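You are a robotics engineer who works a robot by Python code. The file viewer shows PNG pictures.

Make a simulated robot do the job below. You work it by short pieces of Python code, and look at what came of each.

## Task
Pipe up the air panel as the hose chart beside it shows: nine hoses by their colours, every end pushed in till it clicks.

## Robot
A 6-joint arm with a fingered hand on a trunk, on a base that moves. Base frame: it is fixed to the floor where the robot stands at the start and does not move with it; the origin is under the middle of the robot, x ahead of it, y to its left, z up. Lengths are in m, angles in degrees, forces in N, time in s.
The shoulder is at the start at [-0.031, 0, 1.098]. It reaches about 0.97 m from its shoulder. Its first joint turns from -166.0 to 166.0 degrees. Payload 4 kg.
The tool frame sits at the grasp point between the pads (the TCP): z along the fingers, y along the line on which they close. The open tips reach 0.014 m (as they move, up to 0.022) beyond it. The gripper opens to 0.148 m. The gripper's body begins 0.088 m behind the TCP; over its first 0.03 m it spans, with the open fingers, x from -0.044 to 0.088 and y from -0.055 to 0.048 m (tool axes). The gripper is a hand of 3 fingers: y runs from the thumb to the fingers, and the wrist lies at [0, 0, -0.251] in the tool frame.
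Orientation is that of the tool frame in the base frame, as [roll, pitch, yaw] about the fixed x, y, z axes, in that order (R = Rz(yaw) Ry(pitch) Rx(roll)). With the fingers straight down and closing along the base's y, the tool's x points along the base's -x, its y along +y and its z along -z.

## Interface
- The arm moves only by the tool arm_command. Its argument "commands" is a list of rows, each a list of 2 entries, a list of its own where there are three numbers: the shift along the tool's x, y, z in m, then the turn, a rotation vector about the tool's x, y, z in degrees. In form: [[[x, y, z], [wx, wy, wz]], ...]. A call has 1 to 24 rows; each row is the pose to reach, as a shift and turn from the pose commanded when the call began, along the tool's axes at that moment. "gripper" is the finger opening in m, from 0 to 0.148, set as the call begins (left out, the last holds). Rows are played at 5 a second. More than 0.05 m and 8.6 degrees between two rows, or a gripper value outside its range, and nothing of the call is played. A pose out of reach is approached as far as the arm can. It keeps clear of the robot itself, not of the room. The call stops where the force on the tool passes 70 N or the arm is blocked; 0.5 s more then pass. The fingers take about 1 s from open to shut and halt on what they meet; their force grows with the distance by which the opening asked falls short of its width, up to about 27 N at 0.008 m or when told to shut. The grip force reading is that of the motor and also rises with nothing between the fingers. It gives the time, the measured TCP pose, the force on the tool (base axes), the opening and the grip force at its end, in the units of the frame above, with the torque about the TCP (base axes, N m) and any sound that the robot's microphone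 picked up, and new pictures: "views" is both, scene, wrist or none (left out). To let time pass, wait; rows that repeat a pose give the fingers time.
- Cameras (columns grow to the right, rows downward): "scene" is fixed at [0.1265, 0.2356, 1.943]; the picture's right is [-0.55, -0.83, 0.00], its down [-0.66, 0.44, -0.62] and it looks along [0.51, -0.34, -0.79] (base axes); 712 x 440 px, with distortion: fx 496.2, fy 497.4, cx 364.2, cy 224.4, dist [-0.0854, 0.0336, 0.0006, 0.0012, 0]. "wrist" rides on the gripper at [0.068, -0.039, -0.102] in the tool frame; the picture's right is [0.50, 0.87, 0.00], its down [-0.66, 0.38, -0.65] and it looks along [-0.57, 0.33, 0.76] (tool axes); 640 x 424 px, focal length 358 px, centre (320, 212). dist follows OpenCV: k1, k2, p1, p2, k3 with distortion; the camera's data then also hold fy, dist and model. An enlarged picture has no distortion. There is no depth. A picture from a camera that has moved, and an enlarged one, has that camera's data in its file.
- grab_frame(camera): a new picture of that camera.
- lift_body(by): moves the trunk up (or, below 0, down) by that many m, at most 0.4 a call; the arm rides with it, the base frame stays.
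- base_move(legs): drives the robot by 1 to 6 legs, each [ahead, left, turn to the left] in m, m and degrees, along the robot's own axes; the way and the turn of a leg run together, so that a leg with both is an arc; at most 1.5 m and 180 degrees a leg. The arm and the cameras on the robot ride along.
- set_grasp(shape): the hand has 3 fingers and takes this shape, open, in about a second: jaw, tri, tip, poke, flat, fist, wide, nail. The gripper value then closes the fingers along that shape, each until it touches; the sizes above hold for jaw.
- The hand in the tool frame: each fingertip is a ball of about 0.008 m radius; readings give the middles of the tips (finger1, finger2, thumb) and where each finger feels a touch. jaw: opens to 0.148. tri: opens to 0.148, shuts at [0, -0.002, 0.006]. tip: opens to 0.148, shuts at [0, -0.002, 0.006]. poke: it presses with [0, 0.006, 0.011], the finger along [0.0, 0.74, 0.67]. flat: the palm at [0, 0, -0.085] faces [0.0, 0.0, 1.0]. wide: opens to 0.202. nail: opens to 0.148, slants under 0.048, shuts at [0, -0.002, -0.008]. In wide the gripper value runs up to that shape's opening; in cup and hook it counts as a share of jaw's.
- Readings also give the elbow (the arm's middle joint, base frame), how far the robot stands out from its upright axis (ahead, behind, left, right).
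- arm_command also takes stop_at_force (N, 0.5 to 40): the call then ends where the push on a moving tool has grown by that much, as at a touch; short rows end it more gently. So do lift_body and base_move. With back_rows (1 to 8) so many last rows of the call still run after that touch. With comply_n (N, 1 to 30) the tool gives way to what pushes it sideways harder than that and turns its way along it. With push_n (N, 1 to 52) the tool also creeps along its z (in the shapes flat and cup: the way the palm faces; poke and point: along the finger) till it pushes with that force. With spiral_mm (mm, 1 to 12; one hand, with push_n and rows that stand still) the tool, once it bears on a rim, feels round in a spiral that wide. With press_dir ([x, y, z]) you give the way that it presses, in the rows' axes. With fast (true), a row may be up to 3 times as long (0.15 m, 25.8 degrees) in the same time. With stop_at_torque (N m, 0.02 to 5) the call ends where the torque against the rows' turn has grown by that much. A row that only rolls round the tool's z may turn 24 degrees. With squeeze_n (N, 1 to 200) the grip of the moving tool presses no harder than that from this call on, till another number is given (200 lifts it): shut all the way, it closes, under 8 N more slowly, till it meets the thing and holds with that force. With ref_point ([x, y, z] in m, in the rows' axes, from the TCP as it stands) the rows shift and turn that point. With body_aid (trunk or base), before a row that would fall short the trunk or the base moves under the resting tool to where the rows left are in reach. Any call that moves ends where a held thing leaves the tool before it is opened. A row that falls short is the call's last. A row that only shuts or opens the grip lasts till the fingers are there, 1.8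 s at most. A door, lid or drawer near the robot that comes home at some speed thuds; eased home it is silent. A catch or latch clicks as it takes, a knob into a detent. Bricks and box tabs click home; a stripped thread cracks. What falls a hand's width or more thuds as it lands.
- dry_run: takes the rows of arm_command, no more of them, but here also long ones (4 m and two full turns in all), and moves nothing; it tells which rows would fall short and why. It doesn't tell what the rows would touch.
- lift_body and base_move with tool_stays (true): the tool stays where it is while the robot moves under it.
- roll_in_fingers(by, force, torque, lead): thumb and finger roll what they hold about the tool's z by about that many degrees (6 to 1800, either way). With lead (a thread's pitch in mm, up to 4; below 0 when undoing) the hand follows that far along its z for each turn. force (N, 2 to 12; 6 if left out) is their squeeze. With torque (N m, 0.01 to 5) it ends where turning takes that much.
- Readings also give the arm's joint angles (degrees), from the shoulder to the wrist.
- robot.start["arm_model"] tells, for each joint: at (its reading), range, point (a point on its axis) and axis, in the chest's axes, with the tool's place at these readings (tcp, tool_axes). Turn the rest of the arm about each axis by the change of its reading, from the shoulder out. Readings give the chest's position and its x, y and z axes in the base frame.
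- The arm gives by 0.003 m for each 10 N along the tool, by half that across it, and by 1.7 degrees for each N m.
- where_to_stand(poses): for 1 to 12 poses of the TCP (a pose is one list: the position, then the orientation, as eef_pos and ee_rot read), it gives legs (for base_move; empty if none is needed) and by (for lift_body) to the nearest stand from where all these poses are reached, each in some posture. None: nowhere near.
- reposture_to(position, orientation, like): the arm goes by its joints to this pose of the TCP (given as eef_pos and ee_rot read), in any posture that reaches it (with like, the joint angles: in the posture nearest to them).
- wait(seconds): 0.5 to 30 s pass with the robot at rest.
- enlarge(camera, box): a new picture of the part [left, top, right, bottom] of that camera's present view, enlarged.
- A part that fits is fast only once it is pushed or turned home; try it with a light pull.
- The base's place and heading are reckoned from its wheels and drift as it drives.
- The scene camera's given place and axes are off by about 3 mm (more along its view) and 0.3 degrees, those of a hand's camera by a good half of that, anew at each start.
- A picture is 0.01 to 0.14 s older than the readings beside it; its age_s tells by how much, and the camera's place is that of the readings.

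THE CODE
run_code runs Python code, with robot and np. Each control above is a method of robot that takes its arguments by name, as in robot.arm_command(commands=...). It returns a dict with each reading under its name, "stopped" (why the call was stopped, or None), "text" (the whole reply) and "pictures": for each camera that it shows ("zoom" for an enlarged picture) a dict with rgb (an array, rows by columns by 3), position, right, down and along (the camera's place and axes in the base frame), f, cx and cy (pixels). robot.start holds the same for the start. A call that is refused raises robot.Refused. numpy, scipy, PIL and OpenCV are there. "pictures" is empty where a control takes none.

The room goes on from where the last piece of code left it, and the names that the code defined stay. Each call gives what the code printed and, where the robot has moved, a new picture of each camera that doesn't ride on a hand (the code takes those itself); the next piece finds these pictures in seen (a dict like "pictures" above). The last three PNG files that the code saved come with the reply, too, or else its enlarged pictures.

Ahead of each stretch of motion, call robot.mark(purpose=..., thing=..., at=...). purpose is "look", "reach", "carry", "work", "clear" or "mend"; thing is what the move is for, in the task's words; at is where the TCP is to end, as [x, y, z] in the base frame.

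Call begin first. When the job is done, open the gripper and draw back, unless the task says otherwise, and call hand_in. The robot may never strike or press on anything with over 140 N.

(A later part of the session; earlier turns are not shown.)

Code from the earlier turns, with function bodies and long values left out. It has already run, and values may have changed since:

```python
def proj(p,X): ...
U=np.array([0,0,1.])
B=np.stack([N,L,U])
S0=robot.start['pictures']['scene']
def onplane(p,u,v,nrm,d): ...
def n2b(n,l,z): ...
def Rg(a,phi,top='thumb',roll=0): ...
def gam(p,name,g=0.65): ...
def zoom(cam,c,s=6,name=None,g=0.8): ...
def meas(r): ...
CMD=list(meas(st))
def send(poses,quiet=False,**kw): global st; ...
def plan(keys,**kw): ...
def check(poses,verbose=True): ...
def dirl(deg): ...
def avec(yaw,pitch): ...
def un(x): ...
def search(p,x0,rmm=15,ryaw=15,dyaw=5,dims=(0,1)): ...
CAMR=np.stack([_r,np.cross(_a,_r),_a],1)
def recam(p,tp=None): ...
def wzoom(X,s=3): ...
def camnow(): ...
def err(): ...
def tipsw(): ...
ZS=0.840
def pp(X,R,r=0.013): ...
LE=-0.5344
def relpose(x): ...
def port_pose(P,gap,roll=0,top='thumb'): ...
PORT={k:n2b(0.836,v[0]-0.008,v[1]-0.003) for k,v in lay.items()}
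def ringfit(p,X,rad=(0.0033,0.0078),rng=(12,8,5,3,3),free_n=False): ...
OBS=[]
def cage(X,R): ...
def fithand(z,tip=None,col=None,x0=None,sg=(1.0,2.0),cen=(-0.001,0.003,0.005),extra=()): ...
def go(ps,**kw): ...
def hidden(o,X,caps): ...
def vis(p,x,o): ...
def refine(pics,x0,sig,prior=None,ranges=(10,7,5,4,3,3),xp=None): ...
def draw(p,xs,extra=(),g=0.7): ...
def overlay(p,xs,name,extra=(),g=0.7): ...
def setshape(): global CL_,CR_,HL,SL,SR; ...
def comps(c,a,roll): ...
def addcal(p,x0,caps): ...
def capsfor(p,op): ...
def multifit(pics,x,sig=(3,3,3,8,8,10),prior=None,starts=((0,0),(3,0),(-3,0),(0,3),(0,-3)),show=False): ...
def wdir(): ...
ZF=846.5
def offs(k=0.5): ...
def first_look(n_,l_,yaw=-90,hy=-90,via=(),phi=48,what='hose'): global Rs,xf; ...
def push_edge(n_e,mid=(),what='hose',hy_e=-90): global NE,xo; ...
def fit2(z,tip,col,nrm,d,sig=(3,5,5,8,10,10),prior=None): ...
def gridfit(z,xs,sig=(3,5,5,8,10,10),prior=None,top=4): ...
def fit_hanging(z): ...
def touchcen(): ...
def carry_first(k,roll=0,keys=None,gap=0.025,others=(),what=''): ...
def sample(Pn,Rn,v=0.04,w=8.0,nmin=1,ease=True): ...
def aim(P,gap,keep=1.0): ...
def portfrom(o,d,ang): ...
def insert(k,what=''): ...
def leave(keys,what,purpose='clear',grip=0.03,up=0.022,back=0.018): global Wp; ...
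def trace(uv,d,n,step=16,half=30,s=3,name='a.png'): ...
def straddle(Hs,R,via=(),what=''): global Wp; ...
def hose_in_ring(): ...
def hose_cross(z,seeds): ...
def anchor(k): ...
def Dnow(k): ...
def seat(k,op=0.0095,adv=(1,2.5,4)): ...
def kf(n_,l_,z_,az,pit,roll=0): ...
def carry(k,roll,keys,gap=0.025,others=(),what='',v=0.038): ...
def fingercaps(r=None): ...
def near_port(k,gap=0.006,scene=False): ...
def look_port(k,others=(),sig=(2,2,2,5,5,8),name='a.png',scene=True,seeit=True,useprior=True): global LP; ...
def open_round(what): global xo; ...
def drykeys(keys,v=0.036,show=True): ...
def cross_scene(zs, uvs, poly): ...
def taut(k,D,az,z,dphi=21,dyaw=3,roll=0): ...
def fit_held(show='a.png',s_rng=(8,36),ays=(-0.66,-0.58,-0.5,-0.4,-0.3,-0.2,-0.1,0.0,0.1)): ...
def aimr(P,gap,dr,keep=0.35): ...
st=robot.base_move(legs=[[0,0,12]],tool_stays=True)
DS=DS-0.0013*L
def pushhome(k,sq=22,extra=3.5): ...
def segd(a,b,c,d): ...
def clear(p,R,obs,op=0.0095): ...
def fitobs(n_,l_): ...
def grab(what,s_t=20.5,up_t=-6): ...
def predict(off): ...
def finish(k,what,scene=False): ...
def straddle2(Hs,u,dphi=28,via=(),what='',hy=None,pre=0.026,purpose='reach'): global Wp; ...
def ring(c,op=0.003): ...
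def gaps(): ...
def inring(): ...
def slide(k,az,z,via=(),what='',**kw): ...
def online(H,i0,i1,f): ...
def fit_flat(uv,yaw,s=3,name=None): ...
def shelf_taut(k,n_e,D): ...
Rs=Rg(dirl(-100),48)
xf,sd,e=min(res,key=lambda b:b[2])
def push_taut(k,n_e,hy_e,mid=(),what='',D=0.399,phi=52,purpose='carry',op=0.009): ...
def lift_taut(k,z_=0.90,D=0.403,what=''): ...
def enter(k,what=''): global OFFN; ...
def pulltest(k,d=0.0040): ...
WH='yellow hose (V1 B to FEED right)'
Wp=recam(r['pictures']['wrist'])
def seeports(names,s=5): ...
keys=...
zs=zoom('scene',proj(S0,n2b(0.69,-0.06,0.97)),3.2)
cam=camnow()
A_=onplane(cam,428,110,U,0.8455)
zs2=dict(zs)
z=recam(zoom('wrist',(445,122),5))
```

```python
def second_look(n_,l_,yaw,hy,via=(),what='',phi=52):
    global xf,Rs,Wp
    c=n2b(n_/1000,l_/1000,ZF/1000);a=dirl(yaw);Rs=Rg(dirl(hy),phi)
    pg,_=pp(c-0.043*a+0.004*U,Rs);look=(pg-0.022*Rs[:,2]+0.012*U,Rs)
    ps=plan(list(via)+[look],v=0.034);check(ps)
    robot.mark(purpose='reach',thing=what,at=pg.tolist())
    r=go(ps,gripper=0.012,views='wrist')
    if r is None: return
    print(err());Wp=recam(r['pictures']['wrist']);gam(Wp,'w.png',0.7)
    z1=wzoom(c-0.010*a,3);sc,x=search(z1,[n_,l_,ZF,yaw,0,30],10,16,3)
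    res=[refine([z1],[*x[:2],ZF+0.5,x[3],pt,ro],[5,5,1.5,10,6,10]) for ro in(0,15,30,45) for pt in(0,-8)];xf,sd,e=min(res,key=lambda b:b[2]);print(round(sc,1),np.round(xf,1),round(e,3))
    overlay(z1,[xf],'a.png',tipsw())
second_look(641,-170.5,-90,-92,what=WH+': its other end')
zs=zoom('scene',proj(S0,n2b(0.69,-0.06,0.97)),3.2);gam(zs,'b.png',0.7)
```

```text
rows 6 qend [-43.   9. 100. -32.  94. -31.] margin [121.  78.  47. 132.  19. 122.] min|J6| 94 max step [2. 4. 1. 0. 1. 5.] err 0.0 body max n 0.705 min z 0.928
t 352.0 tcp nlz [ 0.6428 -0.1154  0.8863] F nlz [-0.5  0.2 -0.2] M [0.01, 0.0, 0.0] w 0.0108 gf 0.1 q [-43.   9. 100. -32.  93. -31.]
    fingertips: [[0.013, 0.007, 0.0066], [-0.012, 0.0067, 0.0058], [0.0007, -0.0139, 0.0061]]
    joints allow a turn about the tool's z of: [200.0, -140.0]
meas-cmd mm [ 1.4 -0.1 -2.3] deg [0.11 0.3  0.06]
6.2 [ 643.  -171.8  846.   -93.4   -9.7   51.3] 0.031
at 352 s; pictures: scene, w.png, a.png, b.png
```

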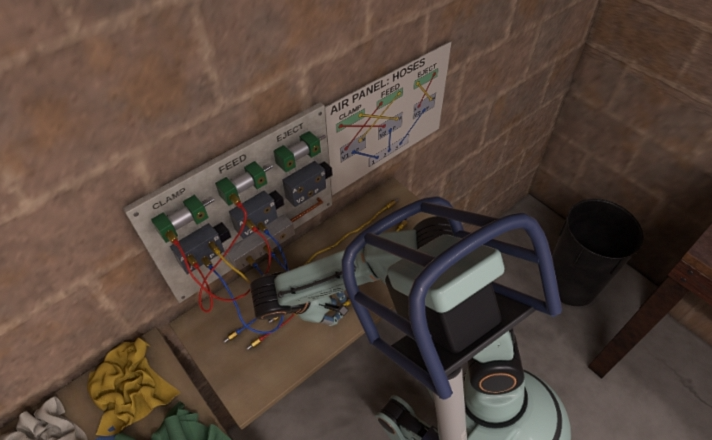

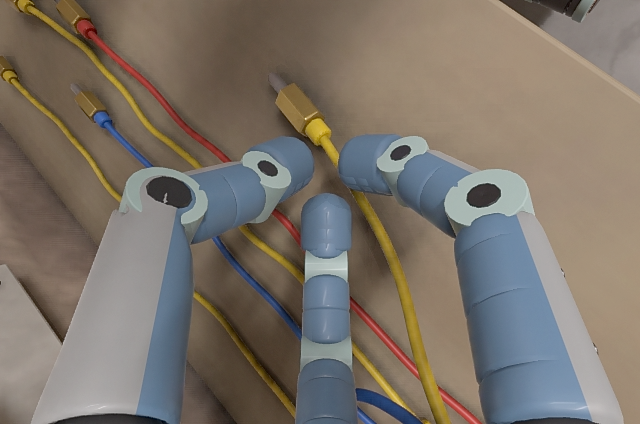

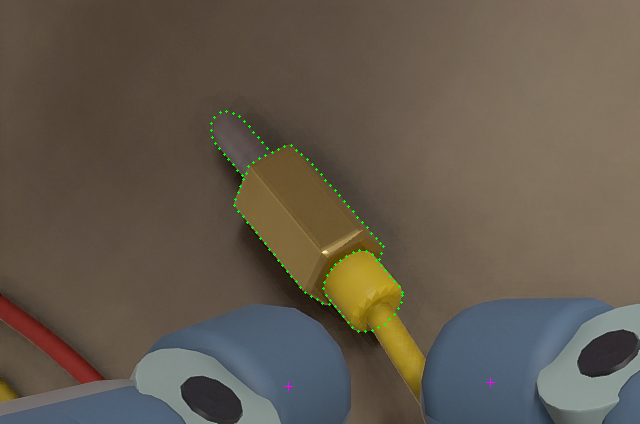

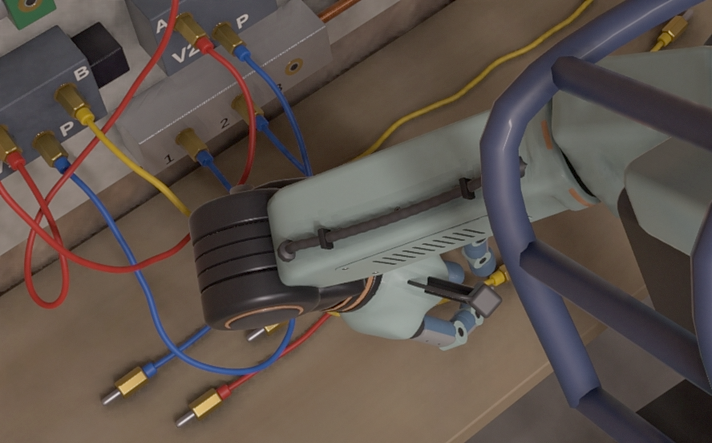

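```python
z=push_taut('1B',0.655,-108,mid=[(0.647,-0.18,-98)],what=WH+': draw its other end out till the hose lifts it',D=0.396,purpose='reach')
```

```text
rows 9 qend [-27.   6. 106. -29.  88. -29.] margin [121.  90.  39. 131.  22. 141.] min|J6| 87 max step [3. 2. 2. 1. 3. 1.] err 0.0 body max n 0.757 min z 0.9
t 354.2 tcp nlz [ 0.654  -0.214   0.8582] F nlz [-0.8  2.1  2.2] M [-0.01, 0.0, 0.02] w 0.0085 gf 0.1 q [-27.   6. 106. -29.  88. -29.]
    fingertips: [[0.013, 0.007, 0.0066], [-0.0113, 0.0061, 0.006], [0.0004, -0.0134, 0.0064]]
    touch: [[0.0059, 0.0037, 0.0075], [-0.0038, 0.0062, 0.007], [-0.0001, -0.0081, 0.0105]]
    joints allow a turn about the tool's z of: [200.0, -140.0]
tips nlz mm [[642.0, -208.6, 848.7], [665.0, -216.4, 849.7], [649.2, -227.7, 861.5]]
meas-cmd mm [ 0.   0.8 -1.8] deg [-0.22  0.28  0.07] D 0.39699035187563636
at 354 s; pictures: scene, a.png
```

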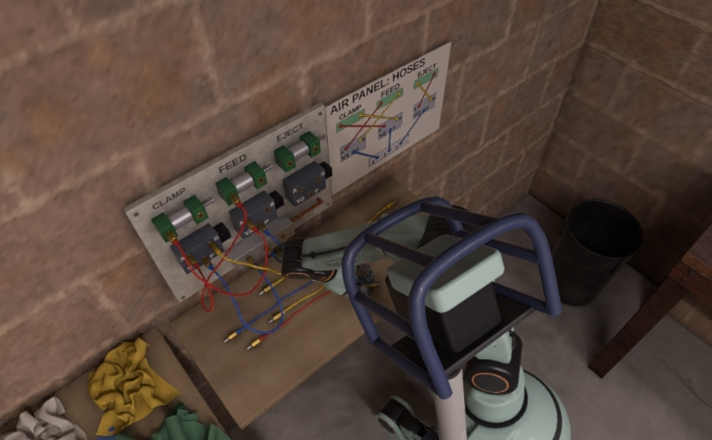

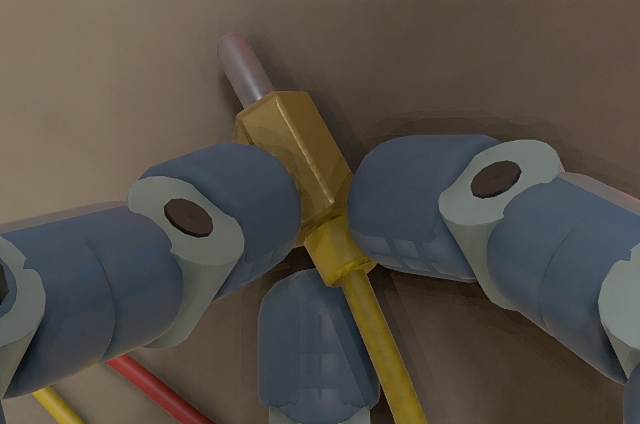

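```python
def lift_taut(k,z_=0.90,dD=0.003,what='',daz=0):
    t,R=meas(st);u=B@(t+0.006*R[:,2]-anchor(k));az=np.degrees(np.arctan2(u[1],u[0]));D0=Dnow(k)
    ks=[taut(k,D0+dD/2,az+daz/2,(z_+0.855)/2,dphi=19,dyaw=5),taut(k,D0+dD,az+daz,z_)]
    robot.mark(purpose='carry',thing=what,at=ks[-1][0].tolist())
    ps=plan(ks,v=0.018);check(ps);r=go(ps);print('D',Dnow(k))
    return fit_held('b.png',(18,36),(-0.66,-0.58,-0.5,-0.4,-0.3,-0.2))
r=send([tuple(CMD)]*2,gripper=0.0,squeeze_n=10)
x=lift_taut('1B',what=WH,daz=3)
zs=zoom('scene',proj(S0,n2b(0.70,-0.06,0.99)),3.2);gam(zs,'a.png',0.7)
```

```text
t 355.4 tcp nlz [ 0.6553 -0.2152  0.8585] F nlz [-0.2  1.   2.4] M [-0.03, -0.02, -0.01] w 0.0098 gf 9.2 q [-27.   7. 106. -29.  88. -29.]
    mean force: [-0.42, 0.34, 1.86]
    fingertips: [[0.0108, 0.0063, 0.0057], [-0.0096, 0.0048, 0.0051], [-0.0008, -0.0118, 0.0046]]
    touch: [[0.0055, 0.0039, 0.0079], [-0.0036, 0.0055, 0.004], [-0.0002, -0.0062, 0.0091]]
    joints allow a turn about the tool's z of: [200.0, -140.0]
rows 5 qend [-22.   3. 103. -30.  95. -33.] margin [137.  87.  41. 134.  20. 139.] min|J6| 88 max step [2. 1. 1. 1. 2. 1.] err 0.0 body max n 0.774 min z 0.906
t 356.8 tcp nlz [ 0.6582 -0.2507  0.9042] F nlz [-0.8  0.8  0.7] M [0.02, -0.03, 0.04] w 0.0093 gf 10.1 q [-22.   4. 103. -30.  95. -33.]
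    fingertips: [[0.0098, 0.0049, 0.0041], [-0.0092, 0.0032, 0.0039], [0.0004, -0.0062, 0.0024]]
    touch: [[0.0052, 0.0038, 0.0063], [-0.0037, 0.0032, 0.0045], [-0.0004, -0.0017, 0.0062]]
    joints allow a turn about the tool's z of: [200.0, -140.0]
D 0.3985829533828671
centre [-0.0002  0.0035  0.005 ]
grid 2.11 [ 647.4 -273.3  883.4 -117.3  -29.1   24.5] [0.3 0.9 1.3 0.6 0.7 2. ] 0.038
front [ 1.1 -5.3 32.1] tip [  2.1 -10.2  45.8] axis [ 0.067 -0.339  0.938] off 20.2
at 357 s; pictures: scene, b.png, a.png
```

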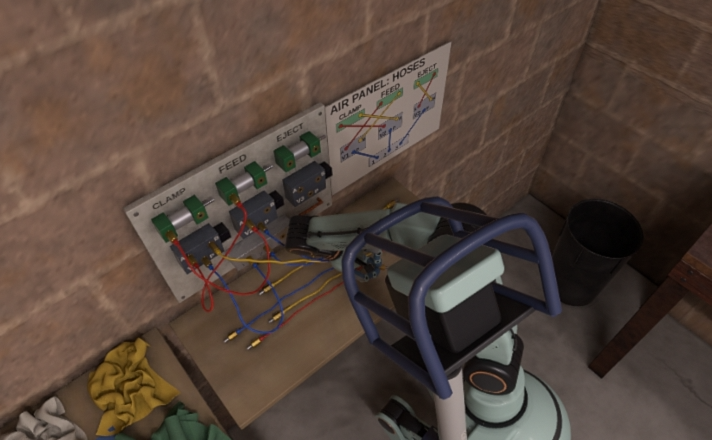

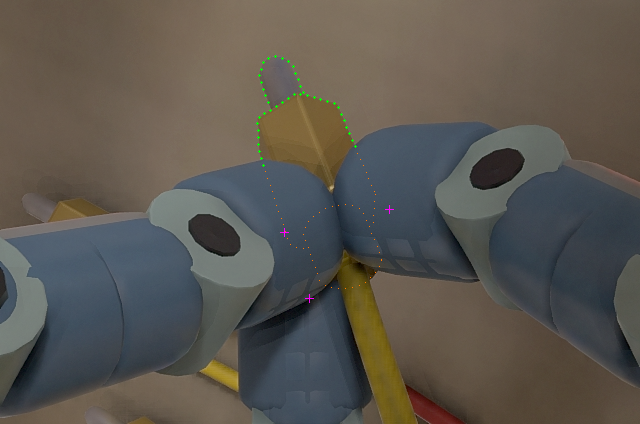

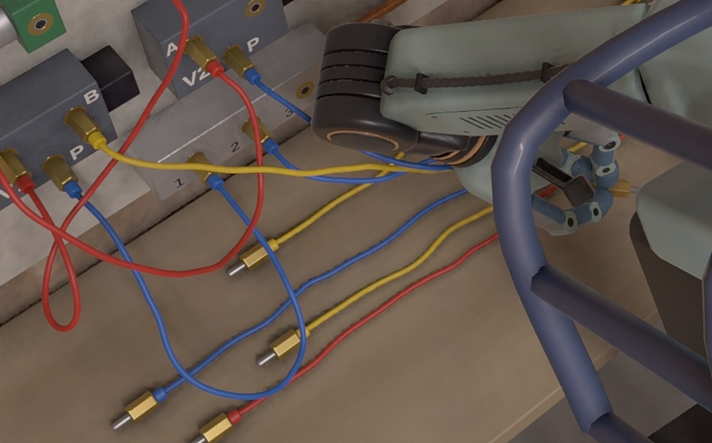

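```python
predict(18)
ps=plan([kf(0.665,-0.25,0.96,-100,-22,0),kf(0.68,-0.235,1.04,-70,-12,0)],v=0.03);check(ps)
robot.mark(purpose='carry',thing=WH,at=port_pose(PORT['FR'],-0.014,0)[0].tolist())
r=go(ps,views='wrist');Wp=recam(r['pictures']['wrist']);gam(Wp,'w.png',0.7)
zs=zoom('scene',proj(S0,n2b(0.70,-0.06,0.99)),3.2);gam(zs,'a.png',0.7)
```

```text
rows 8 qend [-44.  -8. 109. -62. 102. -57.] margin [120.  76.  38. 102.  11. 115.] min|J6| 95 max step [4. 3. 2. 5. 3. 4.] err 0.0 body max n 0.769 min z 0.949
t 358.8 tcp nlz [ 0.683  -0.2355  1.0363] F nlz [0.1 0.5 0.3] M [-0.04, 0.0, 0.01] w 0.0092 gf 10.2 q [-43.  -8. 109. -62. 102. -57.]
    fingertips: [[0.0098, 0.0049, 0.0041], [-0.0092, 0.0032, 0.0039], [0.0004, -0.0062, 0.0024]]
    touch: [[0.0048, 0.0042, 0.0051], [-0.0047, 0.0024, 0.0045], [-0.0001, -0.0008, 0.0061]]
    joints allow a turn about the tool's z of: [230.0, -110.0]
at 359 s; pictures: scene, w.png, a.png
```

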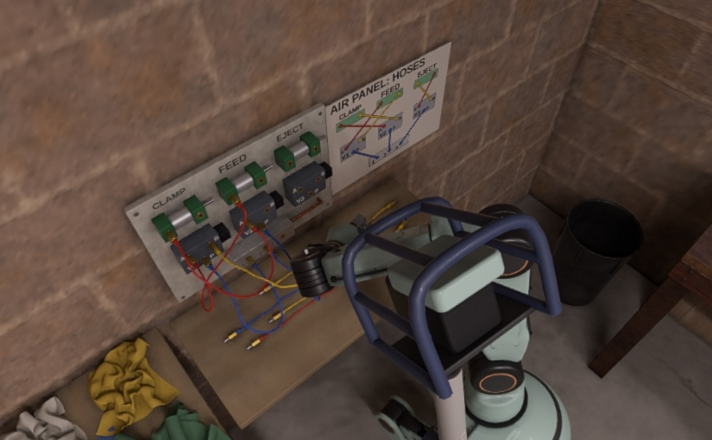

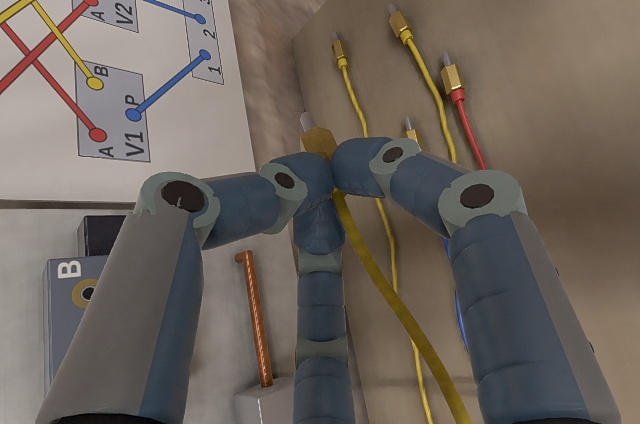

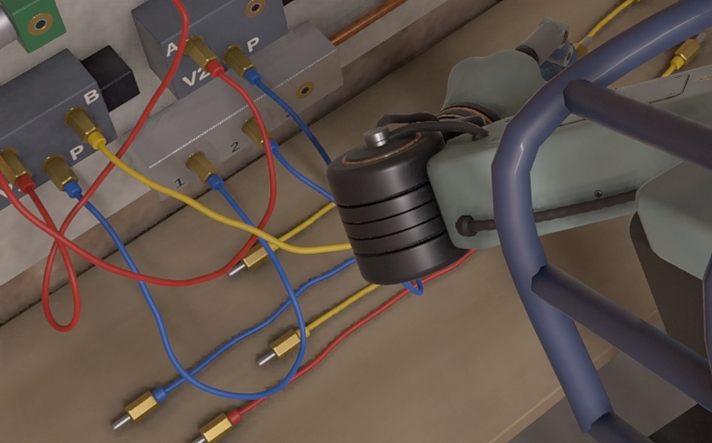

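```python
carry('FR',0,[kf(0.715,-0.17,1.14,-28,-3,0)],others=[],what=WH,v=0.038)
zs=zoom('scene',proj(S0,n2b(0.72,-0.03,1.10)),3.2);gam(zs,'b.png',0.7)
```

```text
rows 11 qend [ -49.  -24.  108.  -81.   52. -100.] margin [107.  60.  33.  80.  14.  72.] min|J6| 52 max step [ 3.  3.  2.  4. 10.  5.] err 0.0 body max n 0.698 min z 1.05
t 362.1 tcp nlz [ 0.77   -0.086   1.1868] F nlz [ 1.1 -0.8 -0.6] M [-0.01, 0.04, -0.02] w 0.0092 gf 10.1 q [ -48.  -23.  108.  -80.   51. -101.]
    fingertips: [[0.0098, 0.0044, 0.0053], [-0.0092, 0.0023, 0.0046], [0.0003, -0.0051, 0.0017]]
    touch: [[0.0051, 0.0038, 0.0043], [-0.0039, 0.0028, 0.0038], [0.0002, -0.0015, 0.0052]]
    joints allow a turn about the tool's z of: [270.0, -70.0]
meas-cmd mm [ 3.1 -0.4 -1.9] deg [0.05 0.4  0.13]
FR [ 838.6  -82.4 1182.8] r 8.58 sd 0.04 48
port [ 837.6  -82.9 1183.3] tip-port [-20.   -0.2  -1. ] yaw,pitch [1.5 3. ] sd [1.1 0.6 0.7 0.5 0.6 1.7] e 0.025
front [-0.4 -5.3 33.2] tip [  0.1 -10.5  46.7] axis [ 0.035 -0.36   0.932] off 21.2
at 362 s; pictures: scene, w.png, a.png, b.png
```

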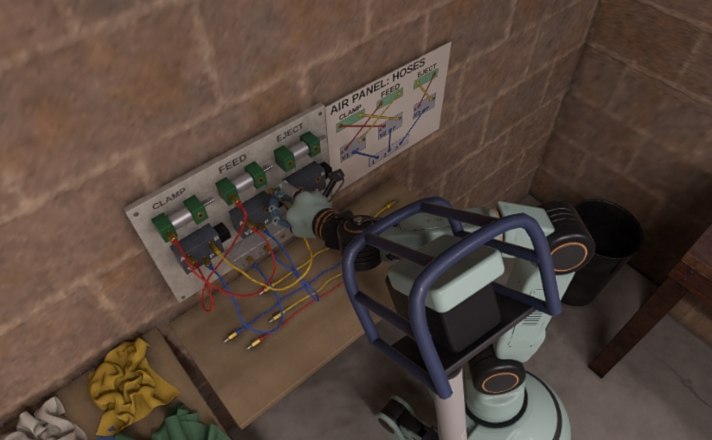

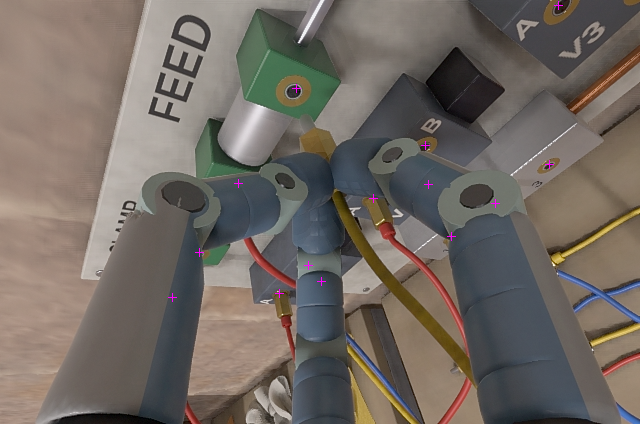

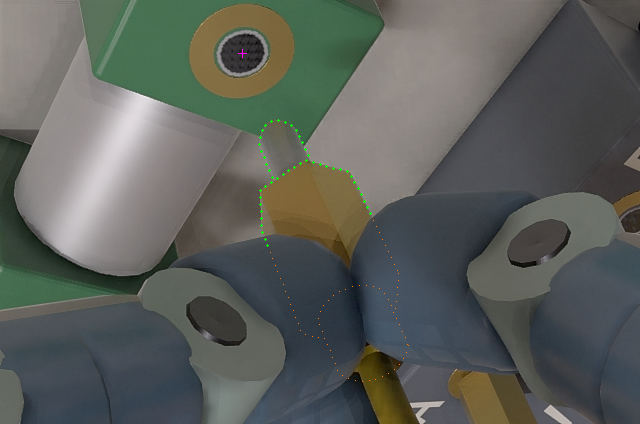

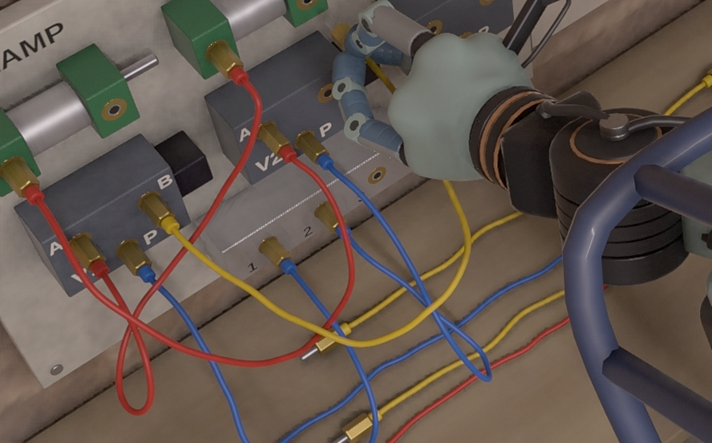

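```python
ok=finish('FR',WH,scene=True)
```

```text
port [ 837.6  -82.9 1183.3] tip-port [-20.1  -0.3  -1. ] yaw,pitch [1.5 3.2] sd [0.2 0.1 0.2 0.5 0.6 1.7] e 0.027
front [-0.4 -5.3 33.1] tip [  0.1 -10.6  46.6] axis [ 0.036 -0.364  0.931] off 21.4
meas-cmd mm [ 3.3  0.8 -0.9] deg [-0.19  0.15 -0.09] w 0.0092 gf 10.1 F [0.5, 0.0, 0.6]
FR [ 837.6  -82.5 1184.5] r 8.52 sd 0.05 41
port [ 837.6  -82.5 1184.5] tip-port [-3.9  0.3 -1. ] yaw,pitch [-0.1  0.4] sd [0.2 0.1 0.1 0.5 0.5 1.7] e 0.024
front [-0.3 -5.3 32.9] tip [  0.2 -10.7  46.4] axis [ 0.034 -0.365  0.93 ] off 21.5
entered: tip [ 3.3 -0.9  0.2] F [-0.1  0.2 -0.7] None
t 366.9 tcp nlz [ 0.8071 -0.0861  1.1924] F nlz [-21.3  -1.3  -0.8] M [-0.05, 0.2, -0.11] w 0.0091 gf 22.1 q [ -42.  -18.   99.  -71.   48. -109.]
    fingertips: [[0.009, 0.0039, 0.0036], [-0.01, 0.0025, 0.0036], [0.0, -0.0026, 0.0011]]
    touch: [[0.006, 0.0052, 0.0121], [-0.005, 0.0053, 0.0108], [-0.0024, -0.0018, 0.0083]]
    joints allow a turn about the tool's z of: [280.0, -60.0]
    heard: snap
tip [16.6 -2.4  0.7]
pull: F [2.  0.2 1.4] tip [15.3 -1.6 -1.6] None
True ['1P', 'M1', '2P', 'M2', 'FL', '1A', '2A', 'CL', '1B', 'FR']
at 368 s; pictures: scene, b.png, a.png
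```

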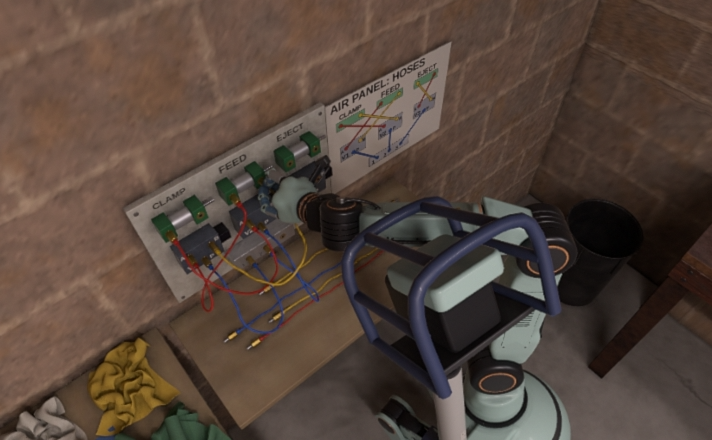

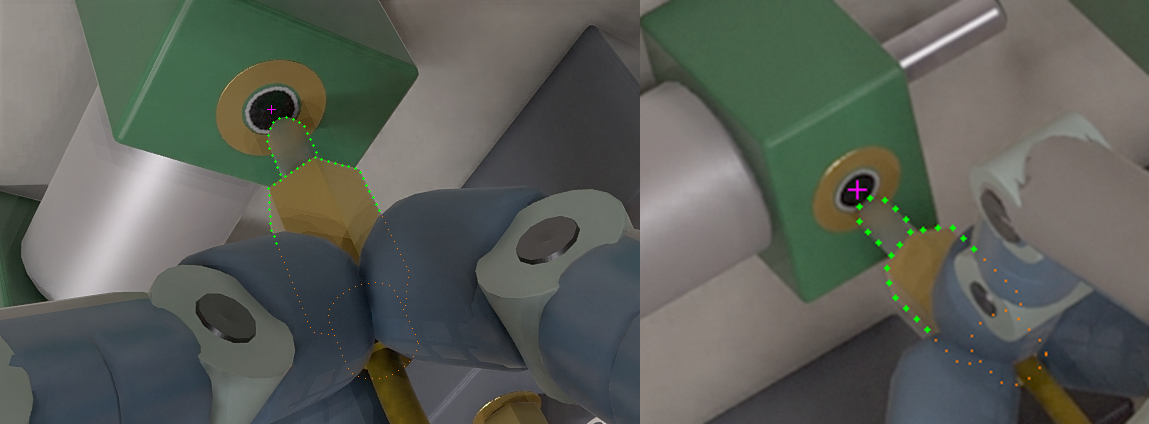

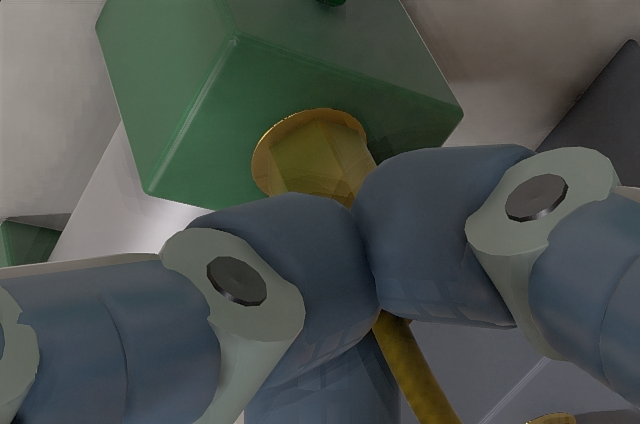

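```python
r=leave([(n2b(0.755,-0.17,1.19),Rg(dirl(-18),27)),(n2b(0.735,-0.30,1.07),Rg(dirl(-55),42))],WH,up=0.022,back=0.02)
WH='yellow hose (V2 B to CLAMP right)'
first_look(735,-440,hy=-90,phi=52,what=WH)
```

```text
rows 12 qend [-25. -17. 104. -55.  80. -86.] margin [113.  62.  43.  91.  34.  63.] min|J6| 49 max step [5. 2. 1. 3. 7. 3.] err 0.0 body max n 0.741 min z 1.093
t 371.0 tcp nlz [ 0.7383 -0.3006  1.0685] F nlz [-0.4 -0.   0.1] M [-0.02, 0.02, -0.03] w 0.0306 gf 0.0 q [-24. -16. 103. -54.  80. -87.]
    fingertips: [[0.0198, 0.0124, 0.006], [-0.02, 0.0116, 0.0062], [0.0005, -0.0236, 0.0066]]
    joints allow a turn about the tool's z of: [250.0, -80.0]
meas-cmd mm [ 3.3 -0.6 -1.5] deg [0.16 0.11 0.16]
rows 7 qend [ -4.   0. 108. -41.  70. -62.] margin [140.  68.  39. 110.  36.  85.] min|J6| 70 max step [4. 4. 2. 3. 2. 5.] err 0.0 body max n 0.79 min z 0.927
t 372.8 tcp nlz [ 0.7366 -0.3835  0.884 ] F nlz [ 0.7 -0.4  0.4] M [0.03, 0.0, 0.01] w 0.0149 gf 1.7 q [ -4.   0. 108. -41.  70. -63.]
    fingertips: [[0.0108, 0.0062, 0.0052], [-0.0117, 0.007, 0.0052], [0.0003, -0.0133, 0.0049]]
    joints allow a turn about the tool's z of: [230.0, -110.0]
meas-cmd mm [ 1.6 -0.5 -2.9] deg [-0.    0.    0.16]
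8.1 [ 736.8 -438.7  846.5  -80.5   -0.    30.7] 0.028
at 373 s; pictures: scene, w.png, a.png
```

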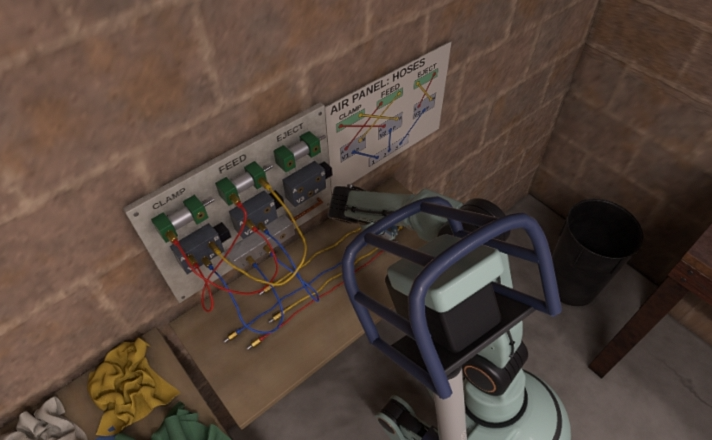

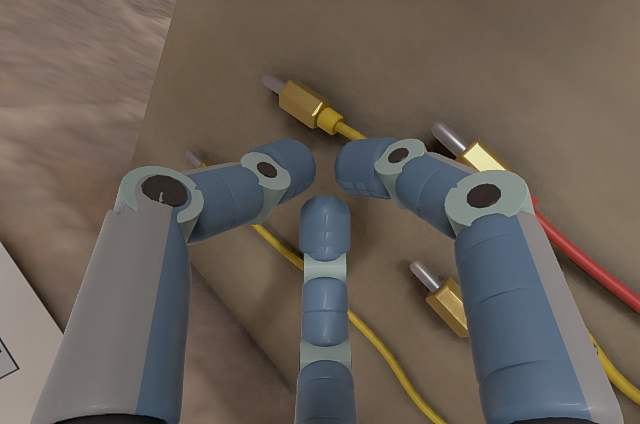

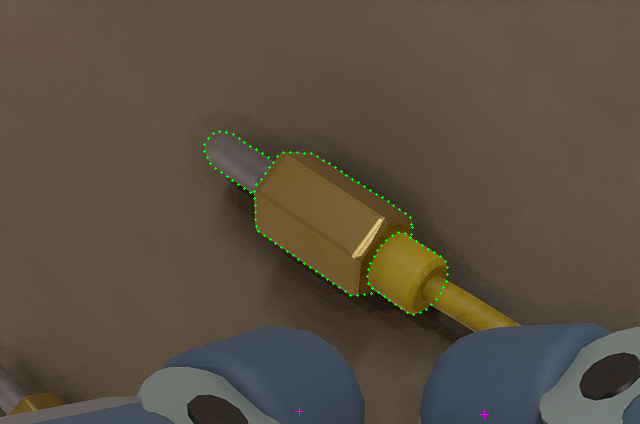

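```python
cam=camnow()
r4=B@onplane(cam,467,152,U,ZF/1000);b2=B@onplane(cam,436,288,U,ZF/1000);print(np.round(r4*1000,1),np.round(b2*1000,1))
obs_=fitobs(r4[0],r4[1])+[(n2b(r4[0],r4[1],0.8465),n2b(r4[0],r4[1]-0.0146,0.8465),0.003)]+fitobs(b2[0],b2[1])[:1]
c,a,_=un(xf)
for hy,ph in ((-90,52),(-95,52)):
  for s in (0.043,0.039,0.026):
    X=c-s*a;X[2]=0.8503;p,R=pp(X,Rg(dirl(hy),ph),0.0131);print(hy,s,[float(v) for v in clear(p,R,obs_)])
```

```text
[ 703.6 -359.   846.5] [ 755.2 -327.3  846.5]
-90 0.043 [5.3, 25.3, 2.5, 23.8]
-90 0.039 [7.5, 27.2, 4.3, 26.7]
-90 0.026 [14.5, 35.3, 10.9, 37.1]
-95 0.043 [4.0, 22.7, 2.2, 27.3]
-95 0.039 [6.1, 24.5, 3.8, 30.3]
-95 0.026 [12.4, 32.3, 9.8, 40.8]
at 373 s; pictures: none, as the robot has not moved
```

```python
z2=push_edge(0.738,mid=[(0.737,-0.46,-89)],what=WH)
if z2 is not None and not st['stopped']: open_round(WH)
```

```text
rows 17 qend [  39.   12.   95.    5.   59. -125.] margin [125.  84.  35. 116.  45.  47.] min|J6| 51 max step [ 4.  2.  3. 11.  3. 11.] err 0.0 body max n 0.792 min z 0.893
t 376.6 tcp nlz [ 0.7377 -0.5628  0.8313] F nlz [-0.3 -1.4  0.7] M [0.05, 0.03, -0.04] w 0.01 gf 0.0 q [  39.   12.   95.    5.   60. -126.]
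    fingertips: [[0.0123, 0.0074, 0.0064], [-0.0118, 0.0077, 0.0065], [-0.0002, -0.0132, 0.0067]]
    touch: [-, [-0.0291, 0.026, -0.0124], -]
    joints allow a turn about the tool's z of: [290.0, -40.0]
tips nlz mm [[725.4, -556.0, 824.3], [749.5, -555.6, 824.1], [737.9, -576.5, 825.8]]
meas-cmd mm [ 0.3 -0.1 -1.1] deg [0.1  0.2  0.16]
t 377.5 tcp nlz [ 0.7378 -0.5663  0.8256] F nlz [-0.5 -1.6 -1.1] M [-0.01, 0.02, -0.01] w 0.0223 gf 0.1 q [  40.   14.   93.    8.   61. -129.]
    fingertips: [[0.0163, 0.0082, 0.0057], [-0.0179, 0.0115, 0.0066], [-0.0004, -0.0176, 0.0058]]
    touch: [-, [-0.035, 0.0291, -0.0149], -]
    joints allow a turn about the tool's z of: [300.0, -40.0]
meas-cmd mm [-0.1 -1.4 -2.8] deg [0.1  0.   0.06]
grid 0.77 [ 739.2 -577.3  797.3  -93.3  -52.9  -11.6] [0.5 0.4 0.9 1.1 1.2 4.2] 0.183
tips (s,side,up) mm [[28.6, -18.8, -0.8], [30.9, 15.1, -5.6], [14.2, -0.6, 19.4]]
s20 (n,x,z) [739.9  30.8 -26.7]
at 378 s; pictures: scene, b.png, a.png
```

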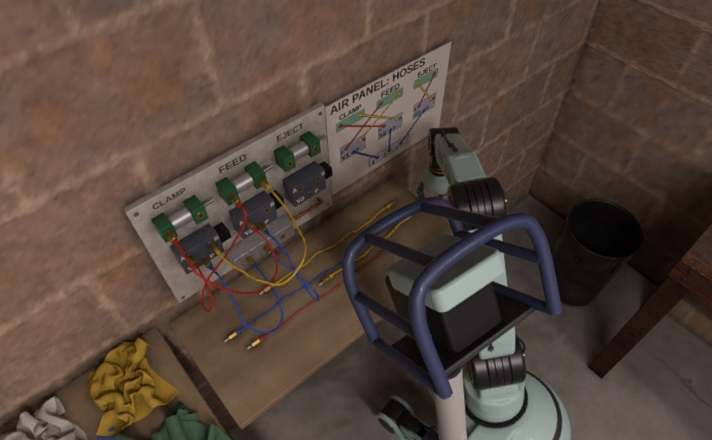

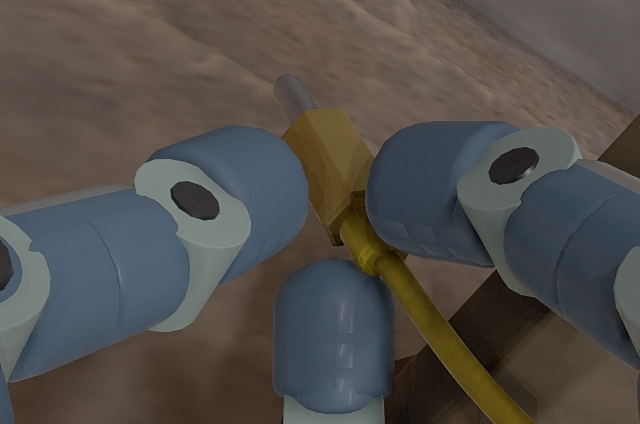

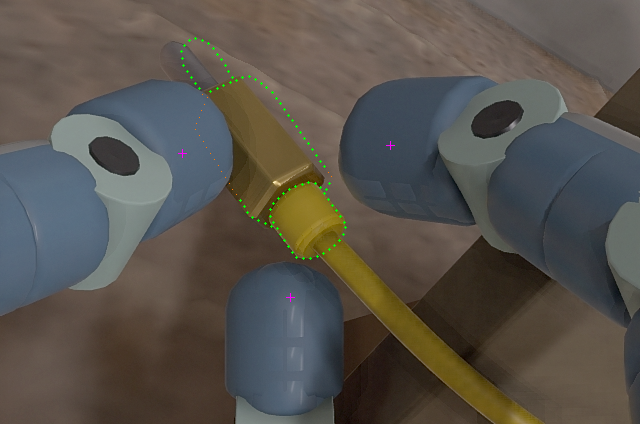

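```python
def fit_hanging(z):
    xs=[]
    for pit in range(-60,-27,8):
      for yaw in (-90,):
        a=avec(yaw,pit)
        for dn in (0,0.004):
          for xx in np.arange(20,37,2.):
            for zz in np.arange(-32,-13,2.):
                c=n2b(NE+dn,LE-xx/1000,ZS+zz/1000)+0.02*a;xs.append(np.r_[B@c*1000,yaw,pit,15])
    x=gridfit(z,xs,top=6);relpose(x);c,a,_=un(x);print('s20 (n,x,z)',np.round((B@(c-0.02*a)-[0,LE,ZS])*[1000,-1000,1000],1));overlay(z,[x],'a.png',tipsw(),0.65);return x
xo=fit_hanging(wzoom(n2b(NE,-0.56,0.818),2.4))
```

```text
grid 3.27 [ 740.1 -579.6  799.   -90.6  -46.3   -0.3] [0.3 0.2 0.6 0.7 0.7 1.4] 0.033
tips (s,side,up) mm [[29.5, -18.9, -1.0], [31.3, 15.3, -4.3], [12.4, -1.9, 18.0]]
s20 (n,x,z) [740.3  31.4 -26.6]
at 378 s; pictures: a.png
```

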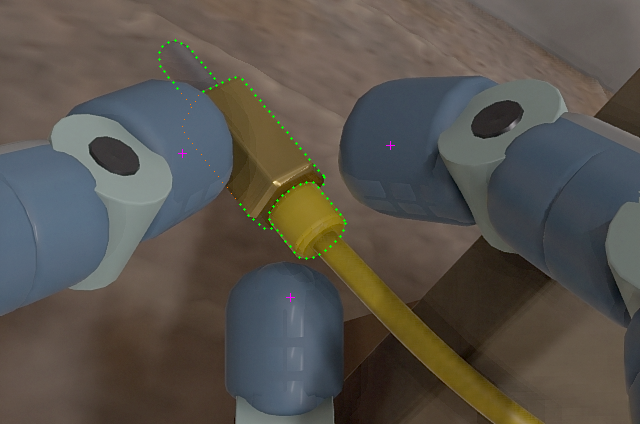

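```python
x=grab(WH)
if x is not None:
    predict(17)
    for keys in [[kf(0.68,-0.54,1.08,-80,-40,0),kf(0.64,-0.44,1.215,-60,-26,0),kf(0.69,-0.27,1.165,-24,-8,4),kf(0.755,-0.145,1.10,-6,0,9)],
                 [kf(0.69,-0.54,1.08,-80,-40,0),kf(0.66,-0.44,1.215,-70,-30,0),kf(0.70,-0.27,1.165,-30,-10,4),kf(0.755,-0.145,1.10,-6,0,9)]]:
        if drykeys(keys+[port_pose(PORT['2B'],0.025,10),port_pose(PORT['2B'],-0.02,10)]): break
```

```text
shift nlz [ 1.8 -4.5 -9.5]
t 379.6 tcp nlz [ 0.7392 -0.571   0.8173] F nlz [-0.2  0.1  0.6] M [-0.01, 0.02, -0.03] w 0.0125 gf 9.8 q [  41.   15.   93.    8.   60. -129.]
    mean force: [-0.28, 0.07, 0.08]
    fingertips: [[0.0131, 0.0059, 0.005], [-0.0112, 0.0037, 0.0042], [-0.0002, -0.0096, 0.0039]]
    touch: [[0.007, 0.0057, 0.0056], [-0.006, 0.0046, 0.0052], [0.0014, -0.0063, 0.0074]]
    joints allow a turn about the tool's z of: [300.0, -40.0]
t 381.1 tcp nlz [ 0.7221 -0.5706  0.8858] F nlz [-0.1  0.  -0.1] M [-0.03, -0.03, 0.0] w 0.011 gf 9.8 q [  40.    6.   94.    0.   63. -124.]
    fingertips: [[0.0129, 0.0075, 0.0067], [-0.0108, 0.005, 0.0054], [0.0, -0.0091, 0.0037]]
    touch: [[0.0082, 0.0065, 0.006], [-0.0055, 0.0062, 0.006], [0.0021, -0.0056, 0.0077]]
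    joints allow a turn about the tool's z of: [290.0, -50.0]
centre [0.0006 0.0032 0.005 ]
grid 1.91 [ 721.8 -577.7  865.8  -91.9  -50.5    2.6] [0.3 0.1 0.7 0.7 0.7 2.2] 0.06
front [ 0.3 -3.5 21. ] tip [  0.6 -10.6  33.6] axis [ 0.023 -0.491  0.871] off 29.5
25 [-37. -16. 117. -99.  39. -66.] minJ1 -46 maxJ6 82 every row is in reach
at 381 s; pictures: scene, a.png
```

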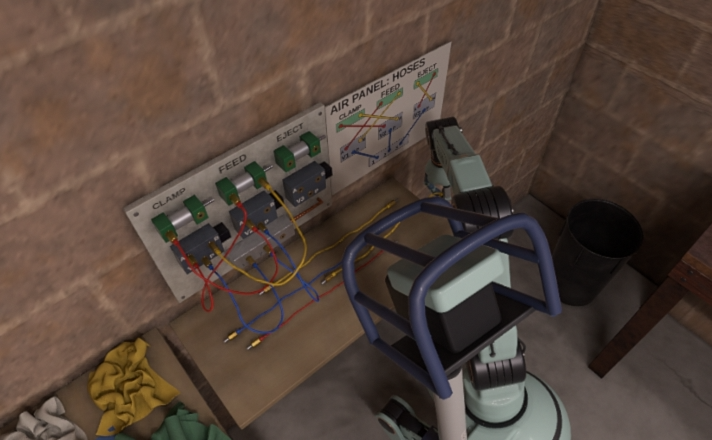

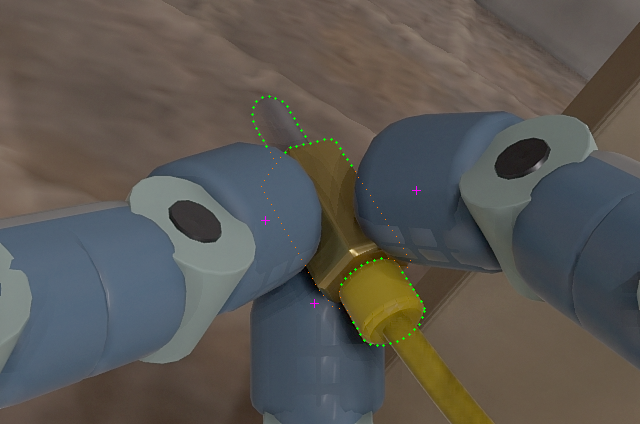

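```python
carry('2B',10,keys,others=[],what=WH,v=0.041)
zs=zoom('scene',proj(S0,n2b(0.72,-0.08,1.04)),3.2);gam(zs,'b.png',0.7)
```

```text
rows 22 qend [-44. -21. 122. -97.  45. -66.] margin [118.  45.  20.  67.  33.  45.] min|J6| 45 max step [15.  4.  5.  9.  7.  7.] err 0.0 body max n 0.771 min z 0.984
t 386.0 tcp nlz [ 0.7805 -0.0841  1.0911] F nlz [-0.7 -0.5  0.1] M [-0.06, -0.02, 0.04] w 0.0117 gf 10.5 q [-42. -21. 122. -98.  44. -66.]
    fingertips: [[0.0126, 0.0061, 0.006], [-0.0104, 0.0032, 0.0052], [0.0, -0.0091, 0.0037]]
    touch: [[0.0072, 0.005, 0.0045], [-0.0061, 0.0038, 0.0051], [0.0017, -0.0047, 0.0061]]
    joints allow a turn about the tool's z of: [240.0, -100.0]
meas-cmd mm [ 3.9 -0.3 -2.4] deg [ 0.09  0.05 -0.01]
2B [ 837.7  -79.4 1088.9] r 8.53 sd 0.03 48
port [ 837.6  -79.5 1089. ] tip-port [-20.8  -4.9   1.9] yaw,pitch [-4.  10.7] sd [0.5 0.4 0.3 0.5 0.4 2.1] e 0.103
front [ 0.1 -3.5 21.9] tip [  0.8 -10.4  34.7] axis [ 0.048 -0.473  0.88 ] off 28.4
at 386 s; pictures: scene, w.png, a.png, b.png
```

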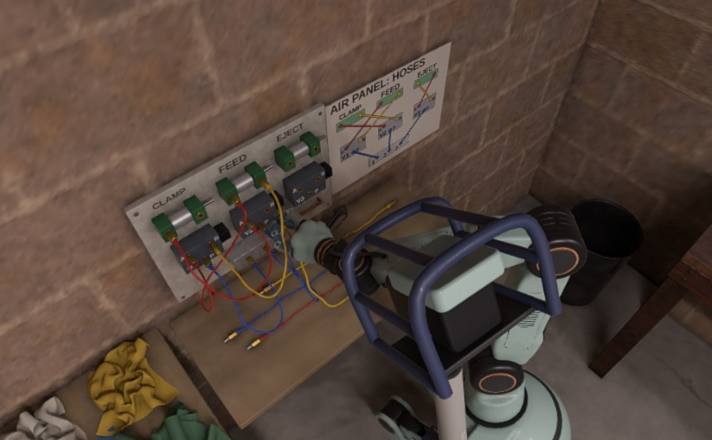

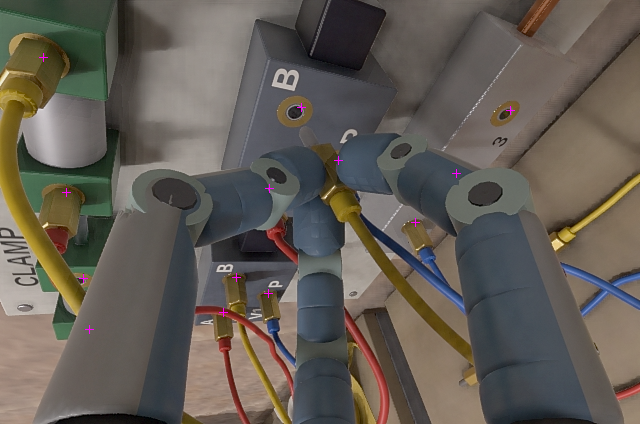

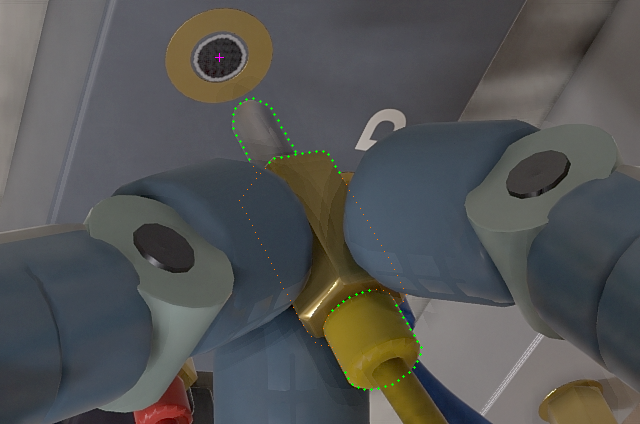

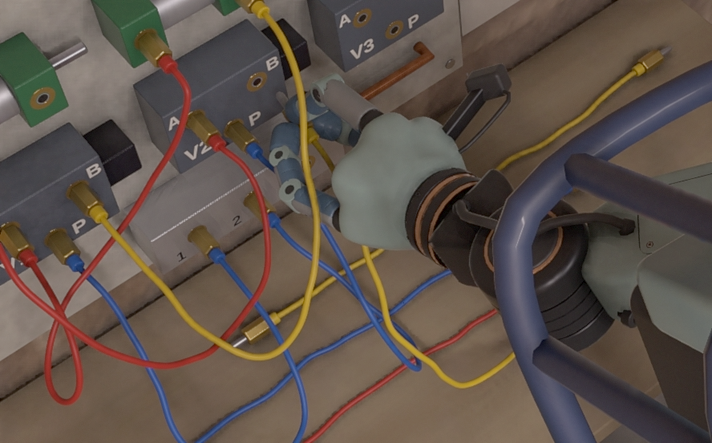

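```python
ok=finish('2B',WH)
zs=zoom('scene',proj(S0,n2b(0.70,-0.10,1.0)),3.0);gam(zs,'w.png',0.7)
```

```text
port [ 837.6  -79.5 1089. ] tip-port [-20.9  -4.8   2.1] yaw,pitch [-3.8 10.9] sd [0.5 0.3 0.3 0.4 0.4 2. ] e 0.063
front [ 0.  -3.7 21.7] tip [  0.6 -10.6  34.5] axis [ 0.044 -0.476  0.878] off 28.6
meas-cmd mm [ 1.8 -0.  -1.6] deg [ 0.07 -0.03  0.26] w 0.0117 gf 9.9 F [0.0, -0.1, -0.3]
2B [ 837.6  -79.3 1087.8] r 8.59 sd 0.05 42
port [ 837.3  -79.5 1087.9] tip-port [-5.4  0.1  0.4] yaw,pitch [0.4 0.1] sd [0.4 0.4 0.3 0.4 0.4 2. ] e 0.071
front [ 0.2 -3.7 21.6] tip [  0.8 -10.6  34.4] axis [ 0.042 -0.476  0.878] off 28.6
entered: tip [ 2.9 -1.   0.3] F [-2.1 -0.9 -0.5] None
t 390.9 tcp nlz [ 0.8199 -0.0828  1.0964] F nlz [-17.2  -2.    1.7] M [-0.04, 0.06, 0.0] w 0.0114 gf 22.0 q [-33. -16. 108. -66.  33. -99.]
    fingertips: [[0.0136, 0.0058, 0.0049], [-0.0089, 0.0024, 0.0039], [0.0003, -0.0042, 0.0009]]
    touch: [[0.0077, 0.006, 0.0047], [-0.0056, 0.0032, 0.0047], [0.0012, -0.0021, 0.0056]]
    joints allow a turn about the tool's z of: [270.0, -70.0]
    heard: snap
tip [17.8 -1.4  1.5]
pull: F [ 4.3 -0.7  3.7] tip [16.8 -1.8  1.1] None
True ['1P', 'M1', '2P', 'M2', 'FL', '1A', '2A', 'CL', '1B', 'FR', '2B']
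at 392 s; pictures: scene, b.png, a.png, w.png
```

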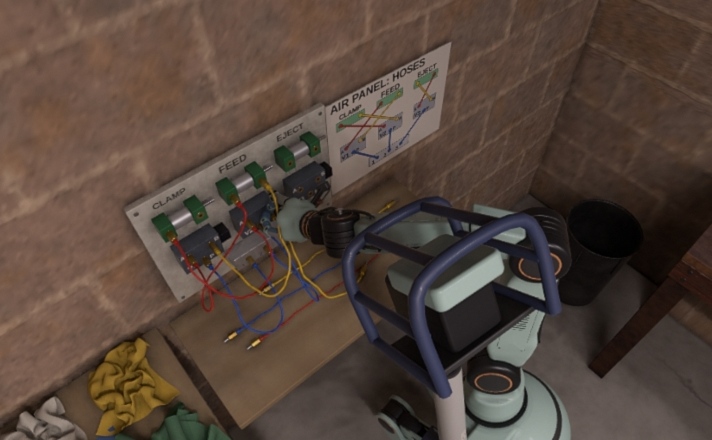

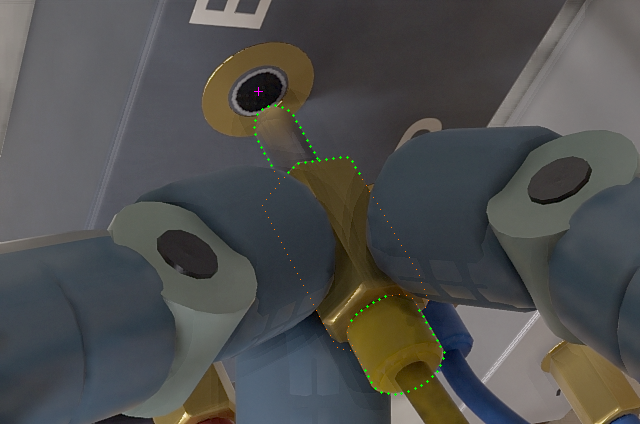

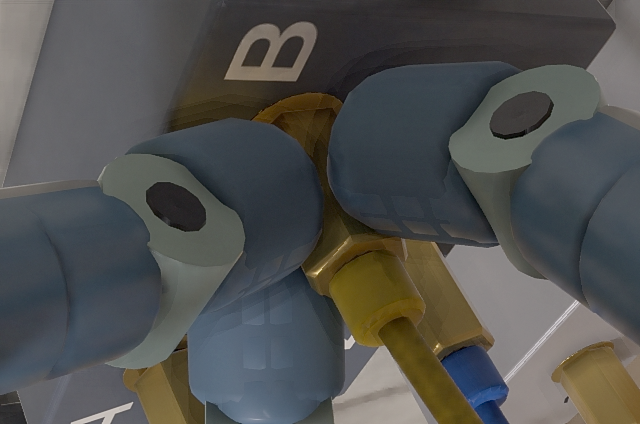

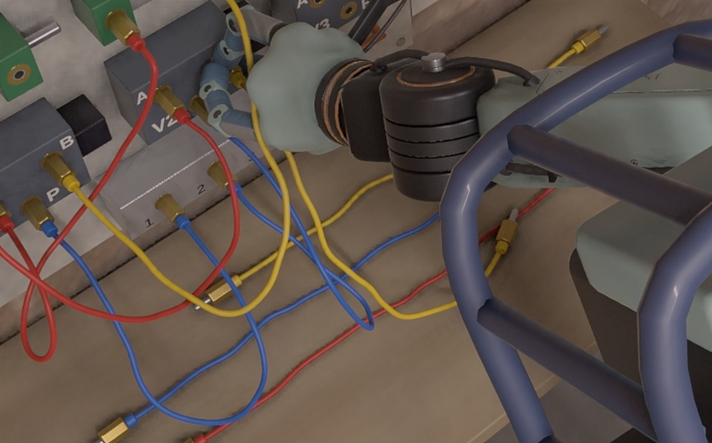

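```python
zs=zoom('scene',proj(S0,n2b(0.68,-0.23,0.85)),6);gam(zs,'a.png',0.7)
zs2=dict(zs);zs2['position']=np.array(zs['position'])+DS
```

```text
at 392 s; pictures: a.png
```

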